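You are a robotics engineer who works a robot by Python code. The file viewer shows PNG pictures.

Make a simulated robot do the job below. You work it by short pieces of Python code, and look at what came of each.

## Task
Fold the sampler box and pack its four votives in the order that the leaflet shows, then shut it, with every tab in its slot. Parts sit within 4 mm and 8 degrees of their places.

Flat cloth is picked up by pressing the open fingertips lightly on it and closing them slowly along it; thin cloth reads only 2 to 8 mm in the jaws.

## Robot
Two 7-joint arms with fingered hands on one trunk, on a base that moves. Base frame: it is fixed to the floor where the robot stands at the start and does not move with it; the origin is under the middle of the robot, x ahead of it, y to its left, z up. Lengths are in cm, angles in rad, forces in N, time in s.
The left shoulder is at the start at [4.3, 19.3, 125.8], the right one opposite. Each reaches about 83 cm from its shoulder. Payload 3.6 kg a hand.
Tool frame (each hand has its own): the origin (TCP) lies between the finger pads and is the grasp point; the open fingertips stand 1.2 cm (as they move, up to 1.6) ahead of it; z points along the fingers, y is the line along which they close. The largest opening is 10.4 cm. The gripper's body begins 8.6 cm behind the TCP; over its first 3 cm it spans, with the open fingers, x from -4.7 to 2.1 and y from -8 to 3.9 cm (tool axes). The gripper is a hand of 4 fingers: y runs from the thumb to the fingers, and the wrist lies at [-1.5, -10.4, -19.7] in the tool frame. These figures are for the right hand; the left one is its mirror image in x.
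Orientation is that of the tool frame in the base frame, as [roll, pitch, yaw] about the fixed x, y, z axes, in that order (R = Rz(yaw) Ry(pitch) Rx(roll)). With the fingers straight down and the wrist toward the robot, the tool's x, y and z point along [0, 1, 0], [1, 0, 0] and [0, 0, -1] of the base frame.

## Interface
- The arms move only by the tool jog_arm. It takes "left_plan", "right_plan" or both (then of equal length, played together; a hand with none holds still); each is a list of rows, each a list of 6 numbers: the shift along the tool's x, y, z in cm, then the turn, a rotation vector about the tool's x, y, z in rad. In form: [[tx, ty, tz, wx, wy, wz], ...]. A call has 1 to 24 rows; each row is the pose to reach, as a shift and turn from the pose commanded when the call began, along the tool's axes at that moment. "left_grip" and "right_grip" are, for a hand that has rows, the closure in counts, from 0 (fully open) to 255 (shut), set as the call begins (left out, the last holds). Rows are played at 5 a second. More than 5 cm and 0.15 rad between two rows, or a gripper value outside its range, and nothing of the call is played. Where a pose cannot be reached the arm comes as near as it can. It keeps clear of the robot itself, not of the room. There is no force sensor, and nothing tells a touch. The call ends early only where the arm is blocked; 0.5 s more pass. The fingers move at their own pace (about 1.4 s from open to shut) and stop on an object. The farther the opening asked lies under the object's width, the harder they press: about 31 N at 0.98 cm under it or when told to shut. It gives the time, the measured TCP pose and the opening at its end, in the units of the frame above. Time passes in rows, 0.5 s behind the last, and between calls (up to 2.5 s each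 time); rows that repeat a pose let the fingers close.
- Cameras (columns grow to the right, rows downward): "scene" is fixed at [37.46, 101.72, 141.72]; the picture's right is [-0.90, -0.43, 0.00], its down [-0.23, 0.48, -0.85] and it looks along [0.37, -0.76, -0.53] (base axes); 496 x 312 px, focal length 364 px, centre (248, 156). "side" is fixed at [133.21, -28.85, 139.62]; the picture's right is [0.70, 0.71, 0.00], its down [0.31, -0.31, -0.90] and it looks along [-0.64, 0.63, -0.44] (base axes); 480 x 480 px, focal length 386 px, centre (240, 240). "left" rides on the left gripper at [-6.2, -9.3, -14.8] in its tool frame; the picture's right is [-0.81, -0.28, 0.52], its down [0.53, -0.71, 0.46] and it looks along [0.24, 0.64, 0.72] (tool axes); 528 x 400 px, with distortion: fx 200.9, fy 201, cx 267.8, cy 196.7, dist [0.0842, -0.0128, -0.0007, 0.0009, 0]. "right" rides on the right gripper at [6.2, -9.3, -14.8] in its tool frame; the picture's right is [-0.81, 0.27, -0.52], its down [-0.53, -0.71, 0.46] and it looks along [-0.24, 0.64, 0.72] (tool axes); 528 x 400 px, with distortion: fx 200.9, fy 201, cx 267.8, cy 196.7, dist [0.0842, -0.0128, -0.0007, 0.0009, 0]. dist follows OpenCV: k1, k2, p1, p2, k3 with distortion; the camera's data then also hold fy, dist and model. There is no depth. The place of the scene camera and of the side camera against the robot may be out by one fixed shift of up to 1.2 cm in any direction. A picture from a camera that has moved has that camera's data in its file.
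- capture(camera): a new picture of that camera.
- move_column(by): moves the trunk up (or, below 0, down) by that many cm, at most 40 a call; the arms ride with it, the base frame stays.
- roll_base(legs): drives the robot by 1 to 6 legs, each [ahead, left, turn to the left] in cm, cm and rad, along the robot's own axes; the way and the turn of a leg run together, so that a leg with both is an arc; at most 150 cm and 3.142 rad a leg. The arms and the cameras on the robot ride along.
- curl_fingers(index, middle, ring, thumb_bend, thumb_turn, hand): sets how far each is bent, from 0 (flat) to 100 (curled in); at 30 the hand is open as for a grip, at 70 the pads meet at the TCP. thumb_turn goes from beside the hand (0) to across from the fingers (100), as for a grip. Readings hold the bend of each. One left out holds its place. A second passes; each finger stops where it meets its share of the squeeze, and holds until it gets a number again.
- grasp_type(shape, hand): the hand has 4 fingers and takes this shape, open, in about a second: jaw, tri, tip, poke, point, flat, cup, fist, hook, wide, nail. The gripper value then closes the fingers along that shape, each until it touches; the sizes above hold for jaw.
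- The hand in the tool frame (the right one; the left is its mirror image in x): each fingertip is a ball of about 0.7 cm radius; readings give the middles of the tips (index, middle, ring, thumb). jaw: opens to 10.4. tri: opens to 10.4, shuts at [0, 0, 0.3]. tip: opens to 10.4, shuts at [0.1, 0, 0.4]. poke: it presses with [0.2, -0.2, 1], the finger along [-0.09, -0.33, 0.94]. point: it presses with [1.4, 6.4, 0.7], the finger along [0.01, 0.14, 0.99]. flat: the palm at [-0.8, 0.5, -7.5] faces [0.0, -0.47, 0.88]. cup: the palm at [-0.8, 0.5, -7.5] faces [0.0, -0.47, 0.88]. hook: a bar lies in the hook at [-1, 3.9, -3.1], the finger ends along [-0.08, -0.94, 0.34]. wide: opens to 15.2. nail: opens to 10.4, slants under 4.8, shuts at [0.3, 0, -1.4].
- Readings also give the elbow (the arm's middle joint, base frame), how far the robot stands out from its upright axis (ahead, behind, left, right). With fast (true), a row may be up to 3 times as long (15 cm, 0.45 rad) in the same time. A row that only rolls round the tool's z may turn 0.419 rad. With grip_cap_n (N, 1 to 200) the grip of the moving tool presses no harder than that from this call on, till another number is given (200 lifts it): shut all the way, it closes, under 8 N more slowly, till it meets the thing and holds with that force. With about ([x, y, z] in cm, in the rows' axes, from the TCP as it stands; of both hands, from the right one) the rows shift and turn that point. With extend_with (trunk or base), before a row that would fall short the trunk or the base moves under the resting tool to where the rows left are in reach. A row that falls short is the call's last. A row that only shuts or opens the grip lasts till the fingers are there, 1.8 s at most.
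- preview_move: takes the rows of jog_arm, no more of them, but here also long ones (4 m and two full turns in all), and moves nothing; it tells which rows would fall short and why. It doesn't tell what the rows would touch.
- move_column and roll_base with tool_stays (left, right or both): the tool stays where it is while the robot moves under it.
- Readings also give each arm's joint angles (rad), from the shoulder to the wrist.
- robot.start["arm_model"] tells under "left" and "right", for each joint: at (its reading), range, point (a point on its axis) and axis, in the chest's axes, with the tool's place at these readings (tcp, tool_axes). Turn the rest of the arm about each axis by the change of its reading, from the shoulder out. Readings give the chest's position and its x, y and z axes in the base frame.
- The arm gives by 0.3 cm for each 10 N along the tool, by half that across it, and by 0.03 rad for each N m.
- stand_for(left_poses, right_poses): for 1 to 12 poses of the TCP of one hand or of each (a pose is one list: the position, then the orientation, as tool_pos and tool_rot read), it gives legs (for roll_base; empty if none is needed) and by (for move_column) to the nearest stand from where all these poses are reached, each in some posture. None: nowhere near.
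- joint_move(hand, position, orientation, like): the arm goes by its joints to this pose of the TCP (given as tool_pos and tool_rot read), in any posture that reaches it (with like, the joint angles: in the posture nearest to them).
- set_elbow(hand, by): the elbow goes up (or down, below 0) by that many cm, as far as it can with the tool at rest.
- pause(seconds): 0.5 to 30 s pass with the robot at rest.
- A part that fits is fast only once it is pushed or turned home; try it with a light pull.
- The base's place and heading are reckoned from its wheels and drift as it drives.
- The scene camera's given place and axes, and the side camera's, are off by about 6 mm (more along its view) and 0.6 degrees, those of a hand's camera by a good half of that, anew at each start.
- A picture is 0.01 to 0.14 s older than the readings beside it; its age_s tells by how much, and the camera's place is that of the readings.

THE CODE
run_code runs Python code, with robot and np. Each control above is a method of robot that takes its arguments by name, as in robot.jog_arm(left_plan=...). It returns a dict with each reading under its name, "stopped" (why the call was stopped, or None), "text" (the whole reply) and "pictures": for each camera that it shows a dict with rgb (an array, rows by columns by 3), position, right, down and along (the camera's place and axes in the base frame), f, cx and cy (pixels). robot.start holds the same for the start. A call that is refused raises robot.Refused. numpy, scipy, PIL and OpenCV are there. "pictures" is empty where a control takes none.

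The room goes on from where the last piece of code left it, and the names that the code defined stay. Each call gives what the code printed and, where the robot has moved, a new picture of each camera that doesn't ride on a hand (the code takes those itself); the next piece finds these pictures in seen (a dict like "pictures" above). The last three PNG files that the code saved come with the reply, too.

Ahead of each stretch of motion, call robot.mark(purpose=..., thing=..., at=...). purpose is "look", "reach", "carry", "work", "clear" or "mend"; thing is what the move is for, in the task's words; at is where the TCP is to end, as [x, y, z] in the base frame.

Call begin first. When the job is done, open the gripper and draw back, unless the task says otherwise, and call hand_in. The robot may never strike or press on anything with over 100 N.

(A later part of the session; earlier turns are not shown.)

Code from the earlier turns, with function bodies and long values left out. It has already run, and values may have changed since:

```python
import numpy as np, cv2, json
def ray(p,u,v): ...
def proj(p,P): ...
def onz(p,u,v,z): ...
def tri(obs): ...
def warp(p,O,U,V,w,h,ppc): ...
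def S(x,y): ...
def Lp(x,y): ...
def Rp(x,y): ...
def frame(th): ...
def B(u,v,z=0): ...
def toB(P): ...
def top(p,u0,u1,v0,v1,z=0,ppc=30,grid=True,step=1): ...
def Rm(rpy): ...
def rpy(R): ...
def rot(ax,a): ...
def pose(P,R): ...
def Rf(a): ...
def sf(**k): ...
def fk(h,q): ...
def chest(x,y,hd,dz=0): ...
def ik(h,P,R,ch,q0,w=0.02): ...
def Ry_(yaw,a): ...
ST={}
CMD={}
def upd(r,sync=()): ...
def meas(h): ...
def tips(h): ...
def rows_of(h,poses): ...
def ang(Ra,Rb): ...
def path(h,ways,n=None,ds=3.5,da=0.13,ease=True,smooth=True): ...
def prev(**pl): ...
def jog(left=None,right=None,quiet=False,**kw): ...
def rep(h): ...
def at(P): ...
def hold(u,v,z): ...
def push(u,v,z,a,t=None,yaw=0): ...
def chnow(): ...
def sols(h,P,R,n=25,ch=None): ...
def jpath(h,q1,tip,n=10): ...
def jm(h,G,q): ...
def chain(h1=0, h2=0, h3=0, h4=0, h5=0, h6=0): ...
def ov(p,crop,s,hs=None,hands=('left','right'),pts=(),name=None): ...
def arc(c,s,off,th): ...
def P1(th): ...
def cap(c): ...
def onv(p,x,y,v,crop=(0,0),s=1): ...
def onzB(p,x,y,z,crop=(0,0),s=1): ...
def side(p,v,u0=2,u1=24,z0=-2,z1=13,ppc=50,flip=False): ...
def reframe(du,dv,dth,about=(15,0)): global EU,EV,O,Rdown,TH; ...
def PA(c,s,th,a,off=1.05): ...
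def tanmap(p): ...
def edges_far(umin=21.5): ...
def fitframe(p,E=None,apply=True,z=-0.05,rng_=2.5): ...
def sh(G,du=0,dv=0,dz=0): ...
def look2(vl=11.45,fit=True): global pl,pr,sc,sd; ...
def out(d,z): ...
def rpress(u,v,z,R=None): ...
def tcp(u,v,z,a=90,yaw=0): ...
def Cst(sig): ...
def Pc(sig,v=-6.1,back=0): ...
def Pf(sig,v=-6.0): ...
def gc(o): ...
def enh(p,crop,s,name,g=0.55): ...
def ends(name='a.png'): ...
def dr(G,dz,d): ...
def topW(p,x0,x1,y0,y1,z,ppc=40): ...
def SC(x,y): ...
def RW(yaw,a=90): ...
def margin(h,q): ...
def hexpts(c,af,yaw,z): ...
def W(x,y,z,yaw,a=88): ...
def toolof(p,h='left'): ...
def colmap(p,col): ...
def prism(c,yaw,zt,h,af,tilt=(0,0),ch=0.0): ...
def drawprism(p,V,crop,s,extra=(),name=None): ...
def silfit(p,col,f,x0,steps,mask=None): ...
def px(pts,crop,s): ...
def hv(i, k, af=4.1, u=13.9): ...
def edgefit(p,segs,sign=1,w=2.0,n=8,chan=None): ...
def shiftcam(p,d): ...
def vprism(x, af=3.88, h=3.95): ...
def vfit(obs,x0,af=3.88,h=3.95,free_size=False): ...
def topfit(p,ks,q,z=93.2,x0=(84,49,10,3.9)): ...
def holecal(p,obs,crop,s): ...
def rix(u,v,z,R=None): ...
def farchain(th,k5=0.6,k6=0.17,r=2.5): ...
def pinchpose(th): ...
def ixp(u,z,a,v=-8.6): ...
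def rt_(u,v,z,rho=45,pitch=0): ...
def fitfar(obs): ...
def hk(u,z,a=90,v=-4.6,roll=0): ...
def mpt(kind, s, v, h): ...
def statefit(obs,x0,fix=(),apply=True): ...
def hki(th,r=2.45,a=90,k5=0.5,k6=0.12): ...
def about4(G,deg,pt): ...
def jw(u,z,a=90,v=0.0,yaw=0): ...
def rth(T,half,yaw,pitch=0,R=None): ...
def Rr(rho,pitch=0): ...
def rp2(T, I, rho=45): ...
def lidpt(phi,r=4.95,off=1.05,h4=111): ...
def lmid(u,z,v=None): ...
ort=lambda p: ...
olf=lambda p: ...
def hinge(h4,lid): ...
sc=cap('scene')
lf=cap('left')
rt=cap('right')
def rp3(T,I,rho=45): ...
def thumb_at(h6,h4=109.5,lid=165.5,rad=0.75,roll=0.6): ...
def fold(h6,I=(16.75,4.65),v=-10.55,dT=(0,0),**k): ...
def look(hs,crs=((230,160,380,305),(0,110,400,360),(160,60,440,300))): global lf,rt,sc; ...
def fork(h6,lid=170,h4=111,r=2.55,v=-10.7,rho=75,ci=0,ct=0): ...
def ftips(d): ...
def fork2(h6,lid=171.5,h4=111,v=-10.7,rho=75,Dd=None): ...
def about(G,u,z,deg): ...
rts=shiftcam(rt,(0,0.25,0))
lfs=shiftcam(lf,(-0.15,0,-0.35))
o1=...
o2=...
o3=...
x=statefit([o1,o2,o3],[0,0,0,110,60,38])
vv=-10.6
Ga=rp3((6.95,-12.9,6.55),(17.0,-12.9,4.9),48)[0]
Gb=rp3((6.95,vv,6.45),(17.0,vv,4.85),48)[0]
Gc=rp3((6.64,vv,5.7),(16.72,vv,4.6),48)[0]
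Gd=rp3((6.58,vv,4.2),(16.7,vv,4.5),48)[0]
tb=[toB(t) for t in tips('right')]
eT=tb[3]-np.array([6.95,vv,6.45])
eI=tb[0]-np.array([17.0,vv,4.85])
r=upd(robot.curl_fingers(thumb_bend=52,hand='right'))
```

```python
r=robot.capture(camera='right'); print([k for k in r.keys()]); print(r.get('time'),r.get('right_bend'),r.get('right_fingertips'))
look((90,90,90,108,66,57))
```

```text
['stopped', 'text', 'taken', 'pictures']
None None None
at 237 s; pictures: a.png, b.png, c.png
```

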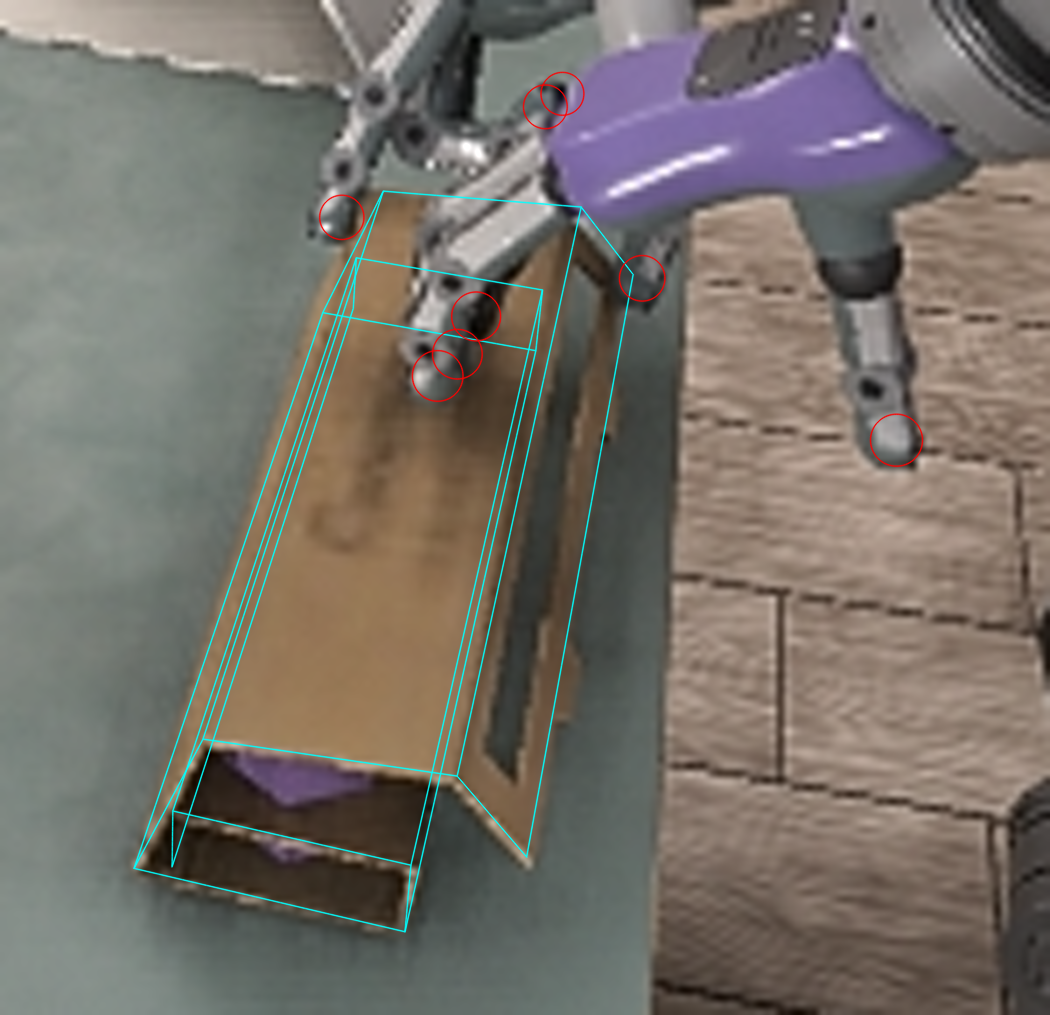

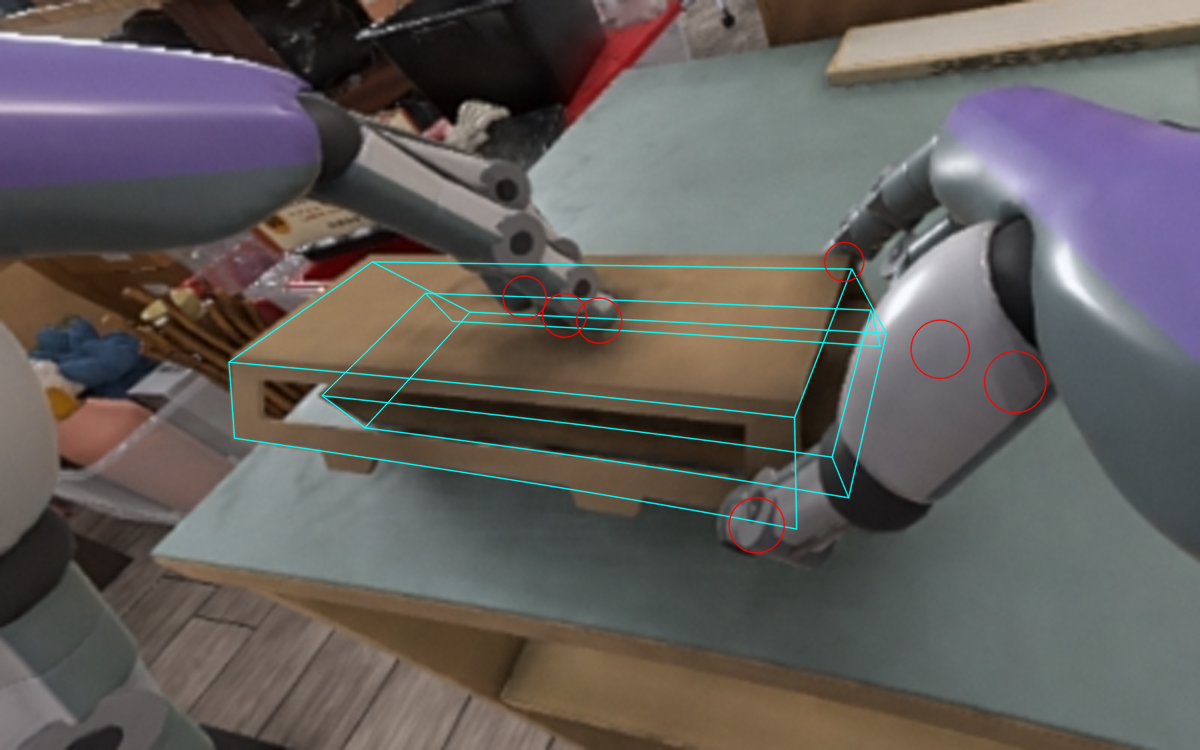

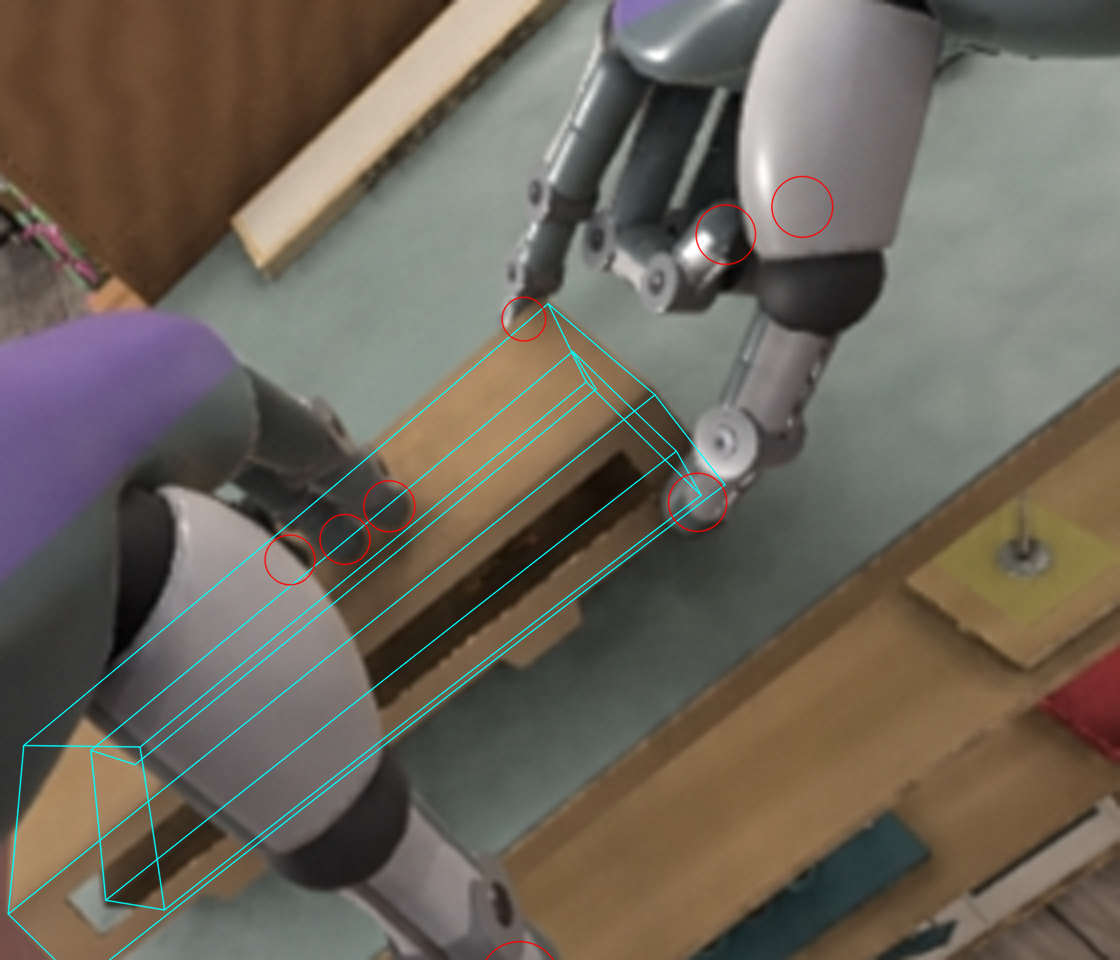

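```python
G=sh(CMD['right'],-0.3,0,-0.05)
robot.mark(purpose='work',thing="window flap of the sampler box",at=at(G[0]))
jog(right=[G],grip_cap_n=40,quiet=True)
r=upd(robot.curl_fingers(thumb_bend=52,hand='right'))
rep('right'); print(ST['right_fingertips']); rep('left')
look((90,90,90,110.6,60,90))
```

```text
right t 238.6 tcpB [ 11.49 -10.89   4.68] err [ 0.09  0.11 -0.07] rot err [0.  0.3 0. ] open 7.33 bend [35.0, 93.0, 95.0, 45.0, 100.0]
   tipsB [[16.62, -10.7, 4.61], [11.0, -15.0, 7.06], [10.63, -16.7, 6.5], [7.77, -10.51, 4.47]] q [1.051, -0.122, -1.592, 1.635, -0.096, -1.037, 2.068]
[[-0.03, 5.12, 0.36], [-0.97, -0.35, -4.66], [-2.51, -0.72, -5.56], [0.18, -3.73, 0.3]]
left t 238.6 tcpB [ 6.05 -3.07  7.06] err [0.09 0.09 0.08] rot err [ 0.2 -0.2 -0.2] open 9.62 bend [31.0, 30.0, 30.0, 34.0, 97.0]
   tipsB [[11.78, -4.39, 6.78], [12.04, -2.77, 6.65], [12.35, -1.18, 7.1], [0.06, -2.24, 6.85]] q [-0.571, 0.606, 0.906, 2.407, 1.044, -1.176, -0.016]
at 239 s; pictures: scene, side, a.png, b.png, c.png
```

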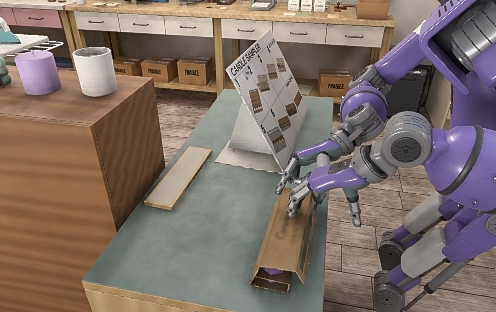

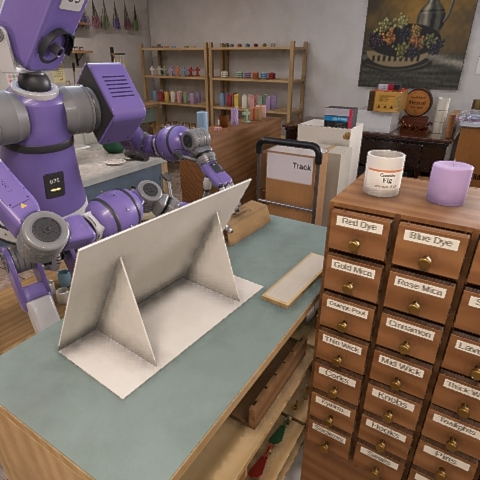

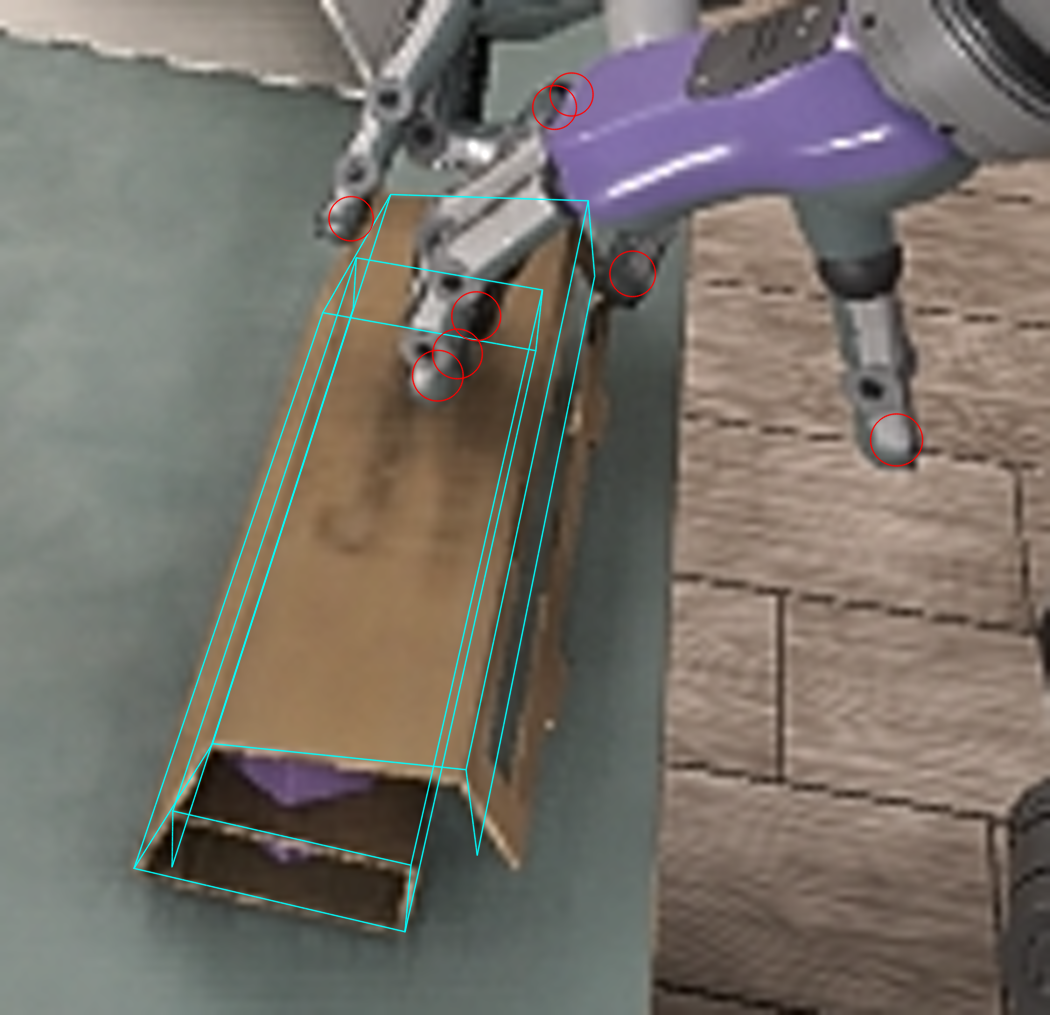

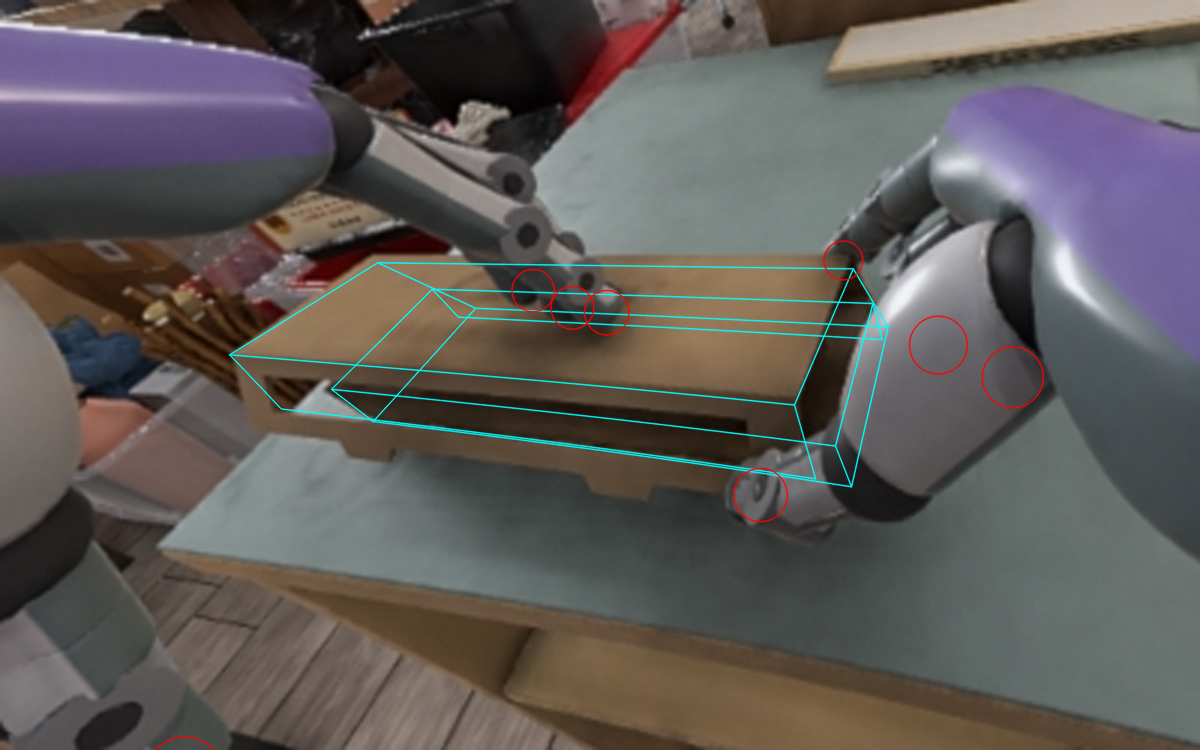

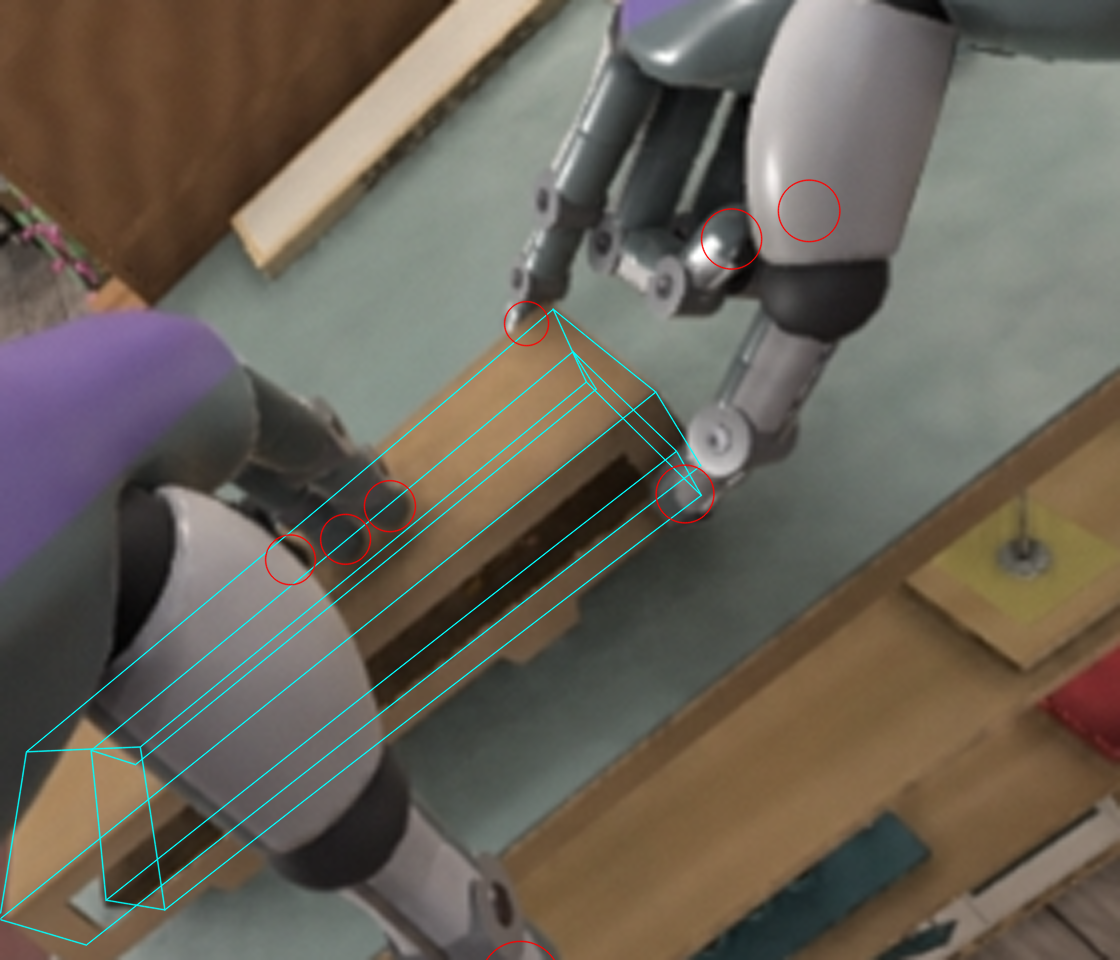

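```python
r=upd(robot.curl_fingers(thumb_bend=57,hand='right'))
rep('right'); print(ST['right_fingertips']); rep('left')
look((90,90,90,110.6,61,85))
```

```text
right t 241.9 tcpB [ 11.59 -10.94   4.48] err [ 0.19  0.06 -0.27] rot err [ 0.   0.  -0.3] open 7.09 bend [34.0, 93.0, 95.0, 45.0, 100.0]
   tipsB [[16.77, -10.69, 4.57], [11.07, -15.05, 6.86], [10.7, -16.74, 6.3], [8.3, -10.51, 4.14]] q [1.049, -0.122, -1.593, 1.635, -0.103, -1.038, 2.068]
[[0.13, 5.17, 0.34], [-0.97, -0.35, -4.66], [-2.51, -0.72, -5.56], [0.1, -3.31, 0.42]]
left t 241.9 tcpB [ 6.05 -3.09  7.07] err [0.09 0.08 0.09] rot err [ 0.2 -0.2 -0.2] open 9.62 bend [31.0, 30.0, 30.0, 34.0, 97.0]
   tipsB [[11.78, -4.4, 6.79], [12.04, -2.78, 6.66], [12.36, -1.2, 7.11], [0.07, -2.25, 6.86]] q [-0.571, 0.606, 0.906, 2.407, 1.044, -1.176, -0.016]
at 242 s; pictures: scene, side, a.png, b.png, c.png
```

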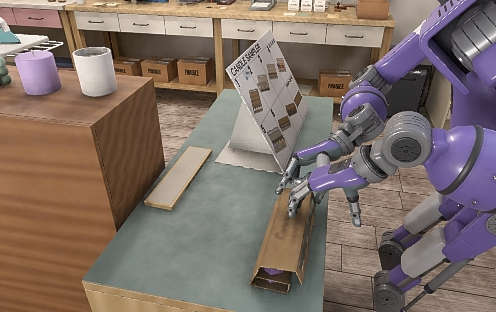

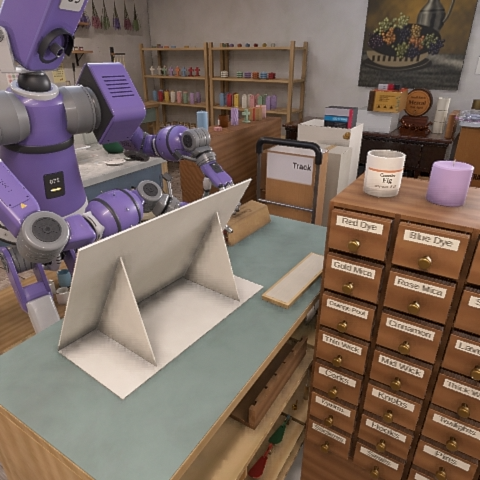

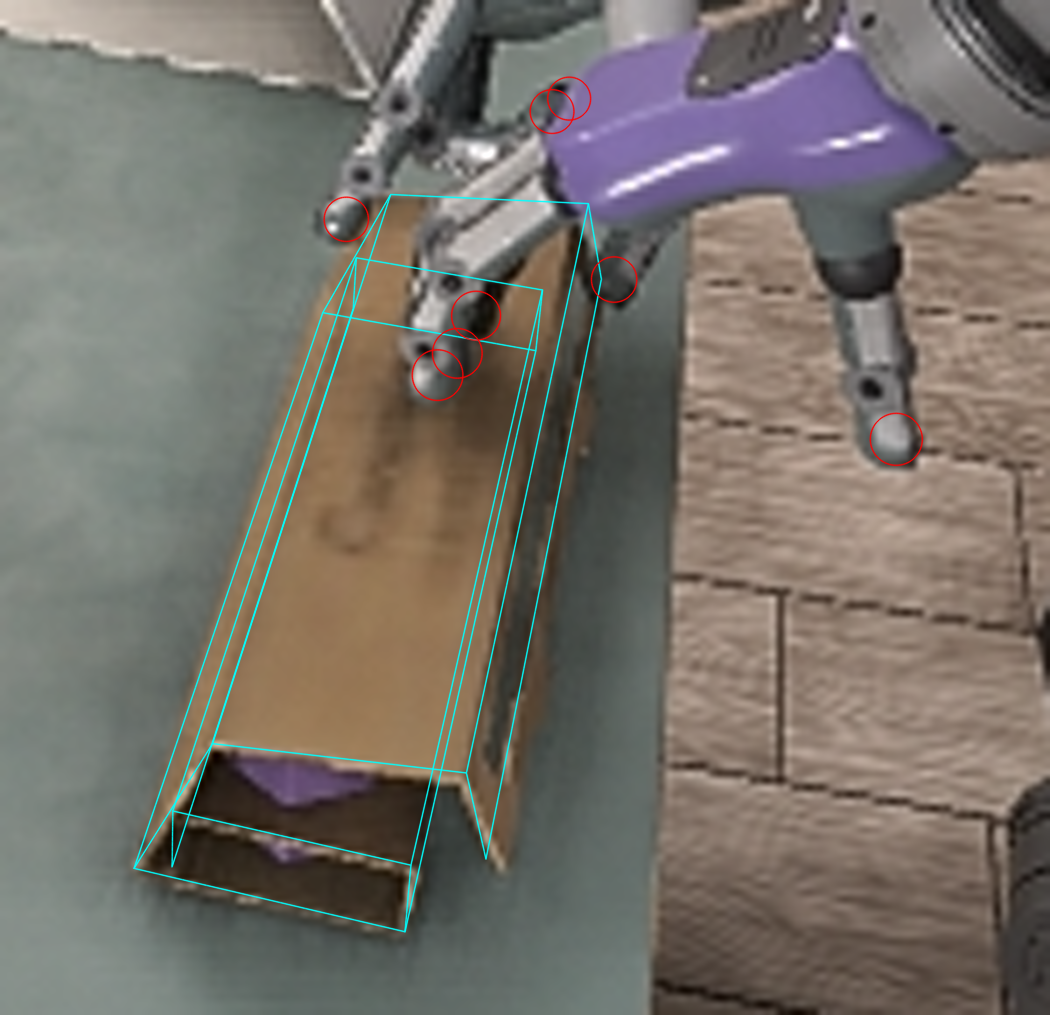

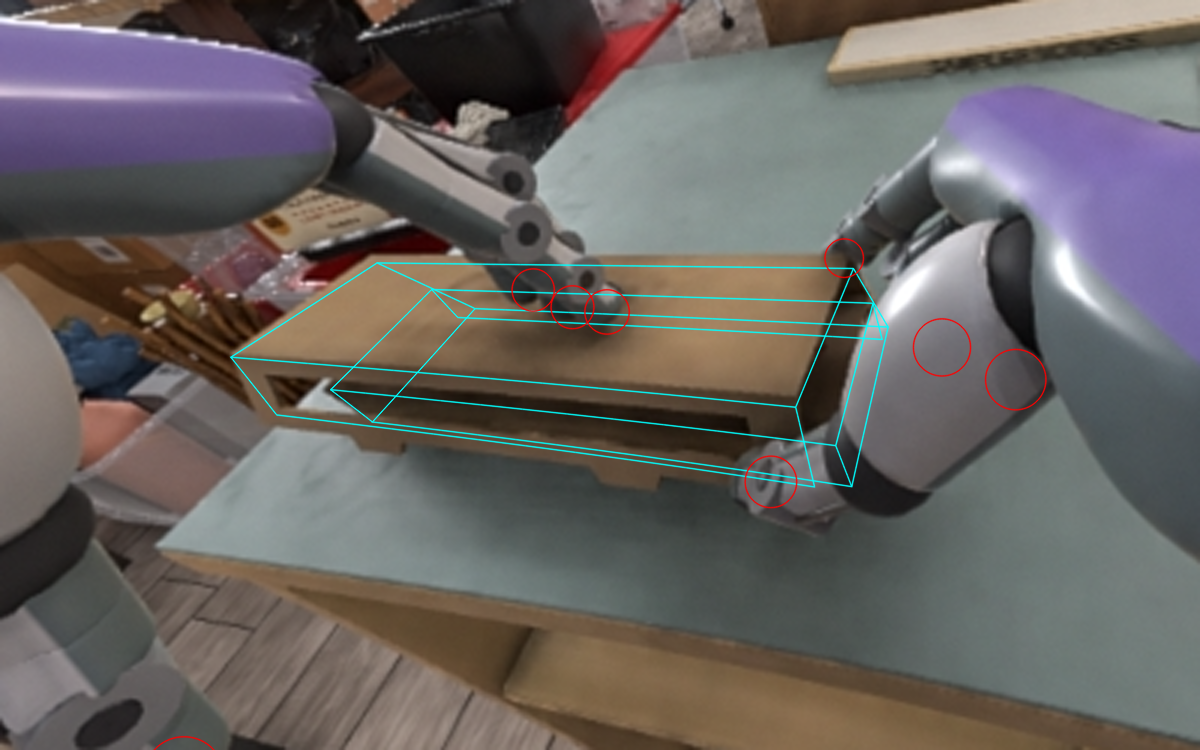

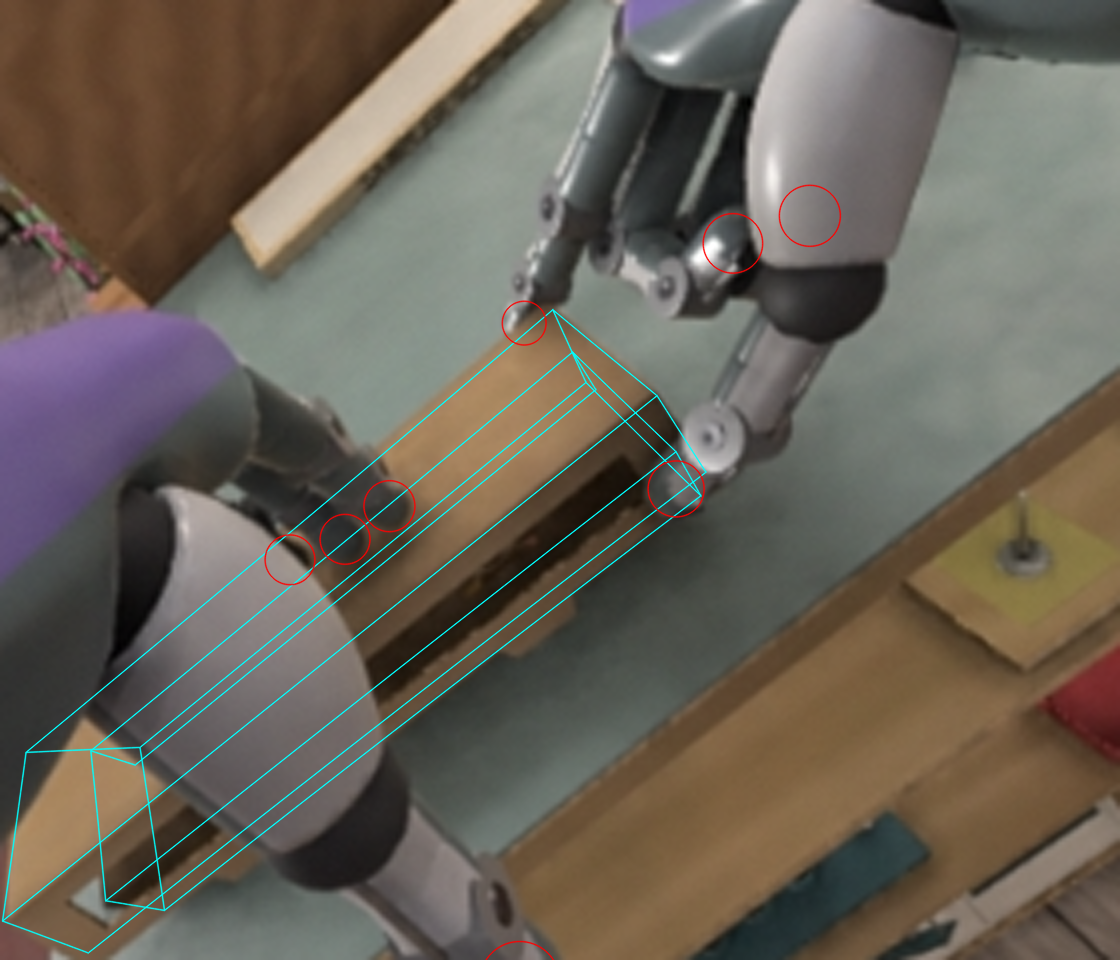

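```python
enh(sc,(240,255,330,305),12,'a.png',0.6)
enh(rt,(70,175,320,305),4.5,'b.png',0.55)
enh(lf,(250,100,380,240),7,'c.png',0.55)
```

```text
at 242 s; pictures: a.png, b.png, c.png
```

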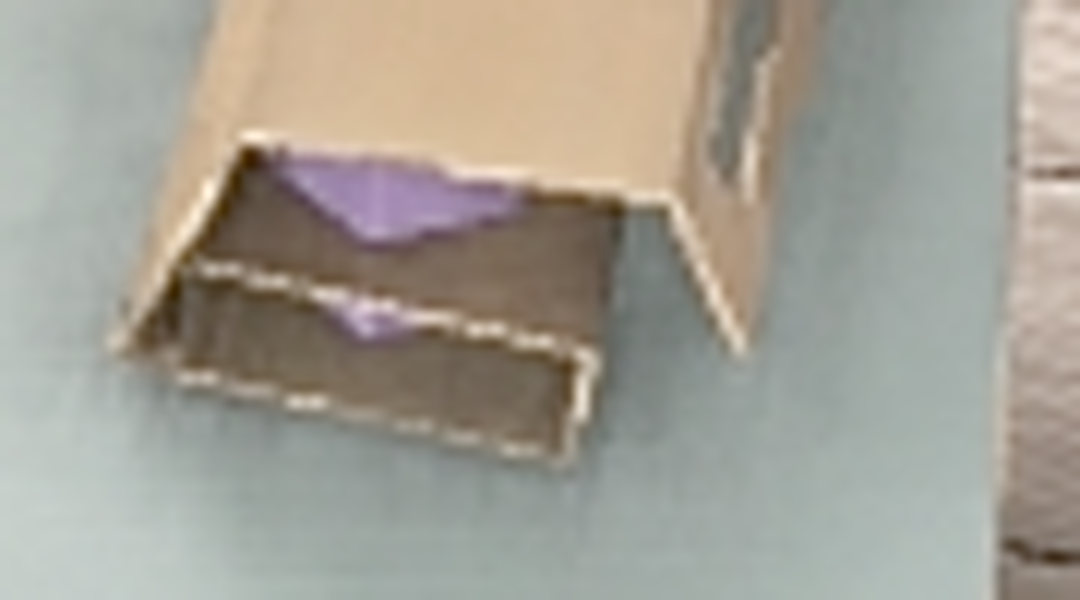

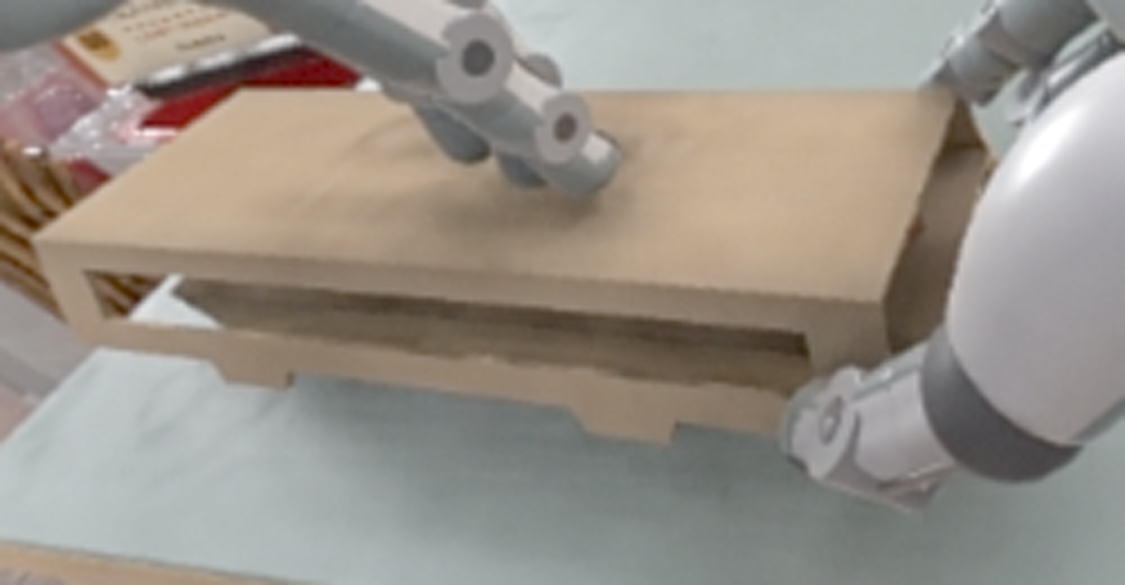

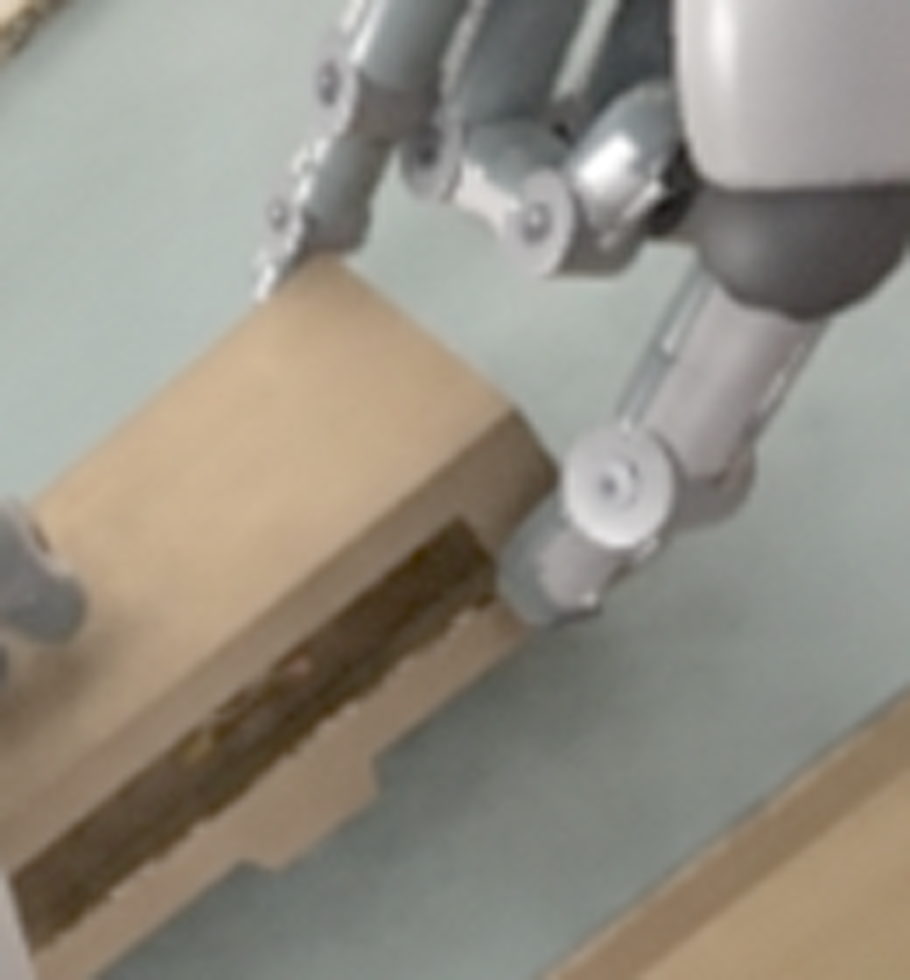

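```python
rts=shiftcam(rt,(0,0.25,0)); lfs=shiftcam(lf,(-0.15,0,-0.35))
o1=(rts,(70,175),4.5,[((4,5.7,11.45),(240,88)),((4,5.7,-11.45),(955,91)),((5,6.25,11.45),(33,240)),((5,6.25,-11.45),(883,301)),((6,2.9,11.45),(80,342)),((6,0.35,9.9),(82,269)),((6,2.05,9.9),(103,318)),((6,0.35,-9.9),(805,334)),(('t',(10.3,2.47),11.45),(176,290)),(('t',(10.3,-0.1),11.45),(222,327))])
o2=(lfs,(250,100),7,[((4,5.7,-11.45),(325,252)),((5,6.25,-11.45),(517,408)),((6,0.35,-9.9),(462,516))])
o3=(sc,(240,255),12,[(('t',(10.35,0),11.45),(566,457)),(('t',(10.35,2.47),11.45),(590,358)),(('t',(17.5,0),11.45),(120,345)),((4,5.6,11.45),(245,135)),((5,6.2,11.45),(672,200)),((6,2.9,11.45),(743,355))])
x=statefit([o1,o2,o3],[0,0,0,110,64,77],apply=False)
print(np.round(chain(90,90,90,*x[3:6]),2))
x=statefit([o3],[0,0,0,110,64,77],fix=(2,),apply=False)
print(np.round(chain(90,90,90,*x[3:6]),2))
x=statefit([o1],[0,0,0,110,64,77],apply=False)
print(np.round(chain(90,90,90,*x[3:6]),2))
```

```text
[  0.13   0.11   0.37 110.    63.58  70.33] [ 1.4  2.   1.2  1.9  0.7  1.4 -0.8  3.1 -0.4  0.9  0.7 -1.8  1.2  0.8
 -0.4 -2.5 -0.3  1.4  3.9  4.2 -0.3  0.6 -0.8  1.3 -3.9 -1.5  1.1  0.5
 -0.  -0.6 -1.4  0.8 -0.9  0.3 -0.1 -0.2  0.5 -0.9]
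[[16.5   0.4 ]
 [16.5   2.5 ]
 [10.5   2.5 ]
 [10.5   0.  ]
 [17.5   0.  ]
 [15.58  5.26]
 [ 9.42  5.96]
 [ 8.15  3.35]]
[  0.05   0.04   0.   110.66  64.14  72.45] [ 1.2  0.3  0.  -0.8 -1.2  0.4 -0.4  0.1  0.4  0.3 -0.  -0.3]
[[16.5   0.4 ]
 [16.5   2.5 ]
 [10.5   2.5 ]
 [10.5   0.  ]
 [17.5   0.  ]
 [15.52  5.24]
 [ 9.35  5.8 ]
 [ 8.23  3.13]]
[  0.29   0.3    0.66 110.5   63.81  68.98] [ 0.8  1.8 -0.2  0.8  1.   1.5 -1.9  1.8 -0.5  1.   0.9 -1.9  1.1  0.8
 -1.2 -3.7 -0.5  0.6  3.6  3.4]
[[16.5   0.4 ]
 [16.5   2.5 ]
 [10.5   2.5 ]
 [10.5   0.  ]
 [17.5   0.  ]
 [15.54  5.25]
 [ 9.37  5.86]
 [ 8.07  3.27]]
at 242 s; pictures: none, as the robot has not moved
```

```python
RERR=np.array([0.12,0.08,-0.15])
def pin(T,I,vT=-10.55,vI=-10.65,rho=48):
    G,L=rp3((T[0],vT,T[1]),(I[0],vI,I[1]),rho); return sh(G,*(-RERR)),L
G,L=pin((8.8,4.45),(16.68,4.6)); print(L,toB(G[0]),toB(CMD['right'][0]))
robot.mark(purpose='work',thing="window flap of the sampler box",at=at(G[0]))
G0=CMD['right']; Gm=(G0[0]*0.35+G[0]*0.65,G[1])
jog(right=[Gm,G,G],right_grip=106,grip_cap_n=25)
print(ST['right_shape'],ST['right_fingertips']); rep('left')
look((90,90,90,110.6,61,90))
```

```text
7.882061912976831 [ 12.74 -10.93   4.95] [ 11.4  -11.     4.75]
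right t 243.4 tcpB [ 12.95 -10.87   4.82] err [ 0.21  0.05 -0.13] rot err [-0.  -0.1 -0.3] open 6.81 bend [41.0, 97.0, 99.0, 57.0, 100.0]
   tipsB [[16.8, -10.39, 4.48], [12.47, -15.32, 7.81], [12.18, -17.07, 7.05], [10.56, -10.67, 4.65]] q [1.065, -0.129, -1.564, 1.6, -0.059, -1.019, 2.053]
tip [[0.07, 3.83, 0.72], [-0.76, -0.3, -5.32], [-2.49, -0.56, -6.12], [0.01, -2.4, 0.18]]
left t 243.4 tcpB [ 6.   -2.99  7.4 ] err [0.04 0.18 0.42] rot err [ 0.1 -0.5 -0.2] open 9.62 bend [31.0, 30.0, 30.0, 34.0, 97.0]
   tipsB [[11.73, -4.3, 7.15], [11.99, -2.68, 7.02], [12.3, -1.09, 7.46], [0.02, -2.15, 7.16]] q [-0.571, 0.602, 0.909, 2.41, 1.045, -1.173, -0.017]
at 244 s; pictures: scene, side, a.png, b.png, c.png
```

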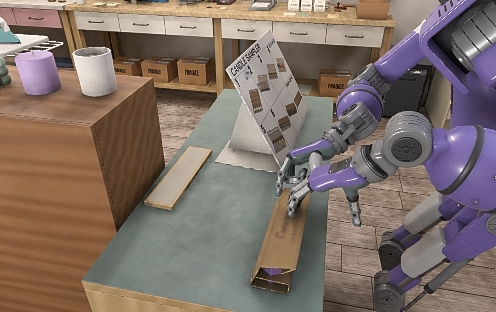

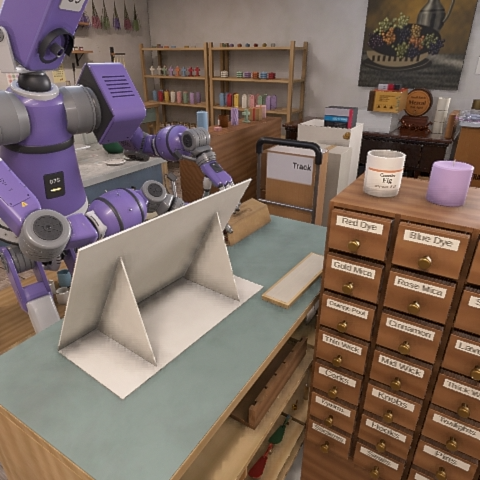

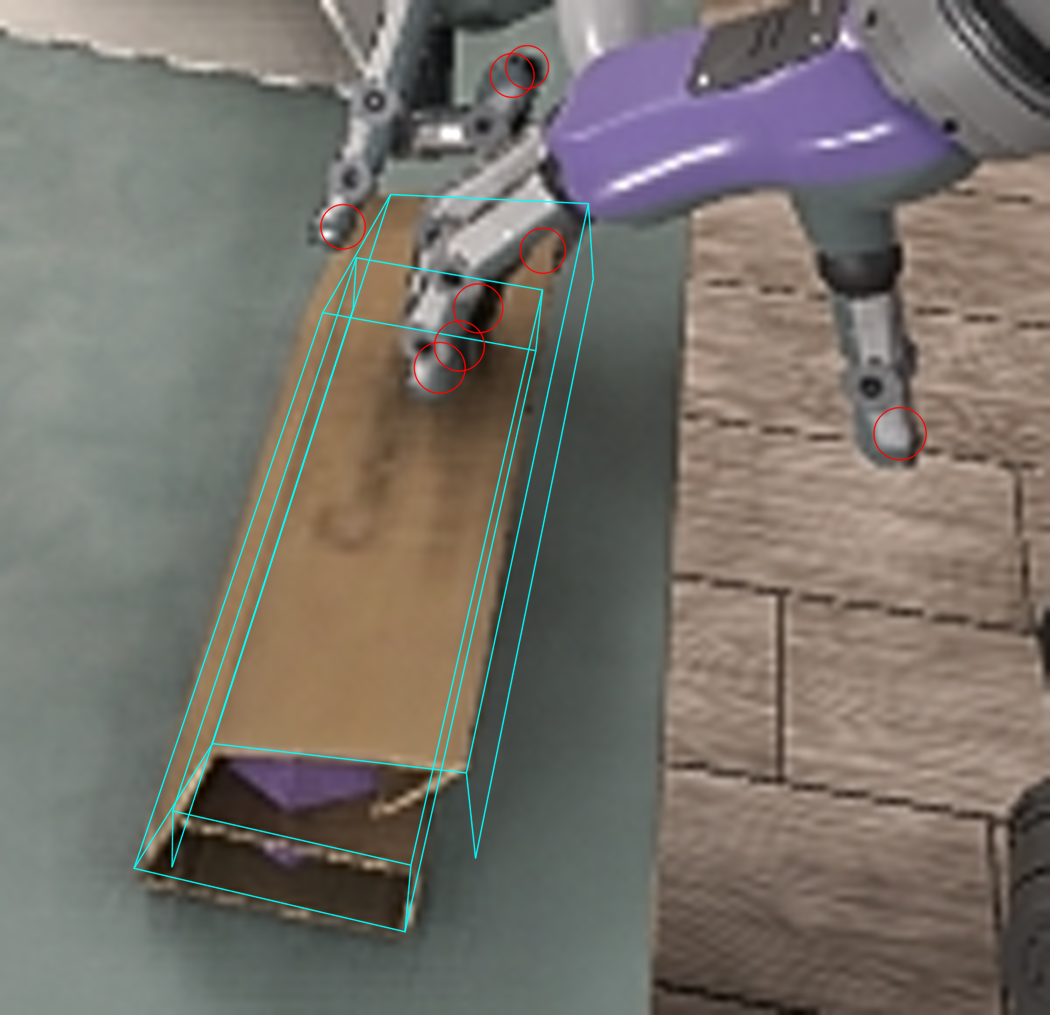

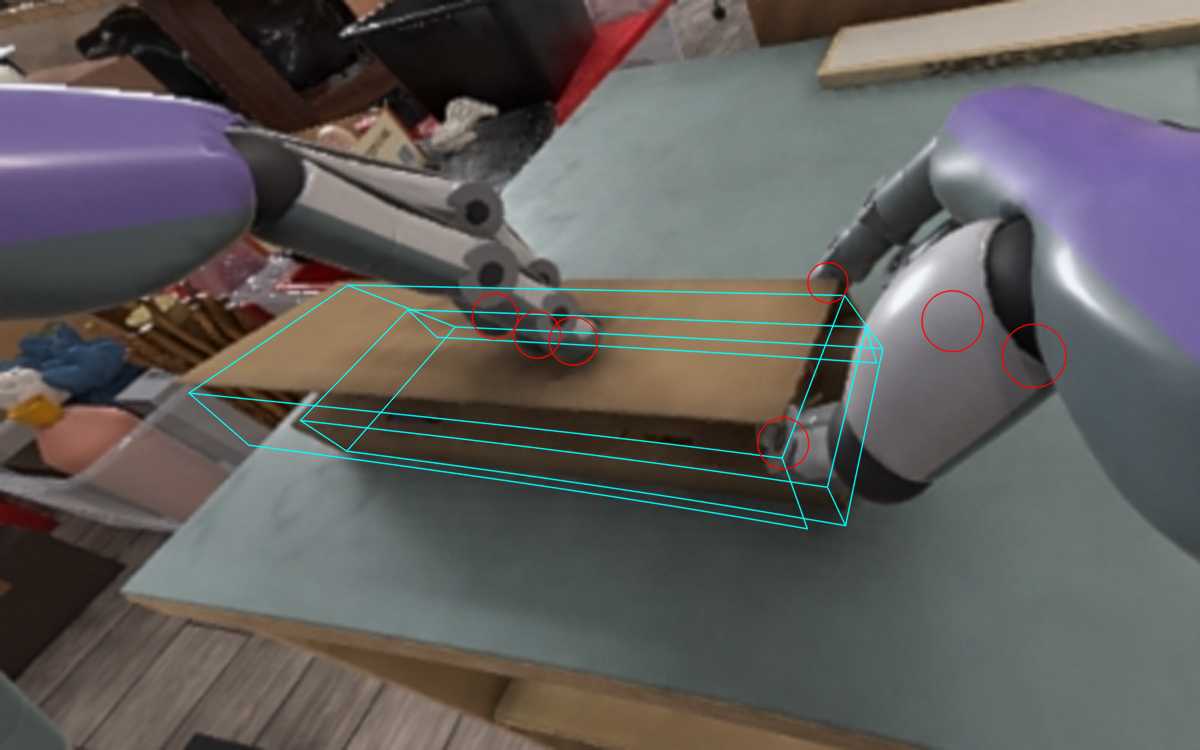

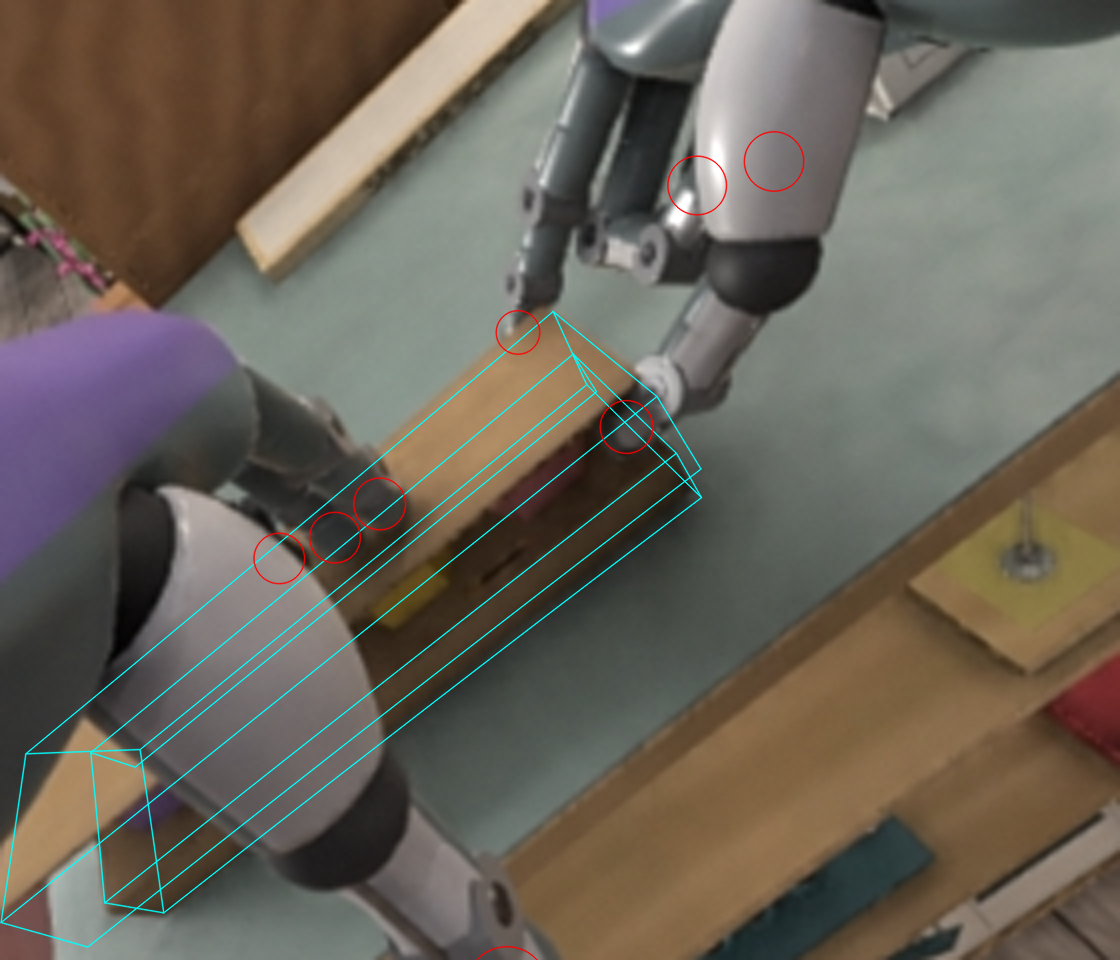

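```python
sc=cap('scene'); lf=cap('left'); rt=cap('right')
enh(sc,(240,255,330,305),12,'a.png',0.6)
enh(rt,(50,180,320,310),4,'b.png',0.45)
enh(lf,(170,100,380,300),5,'c.png',0.5)
```

```text
at 246 s; pictures: a.png, b.png, c.png
```

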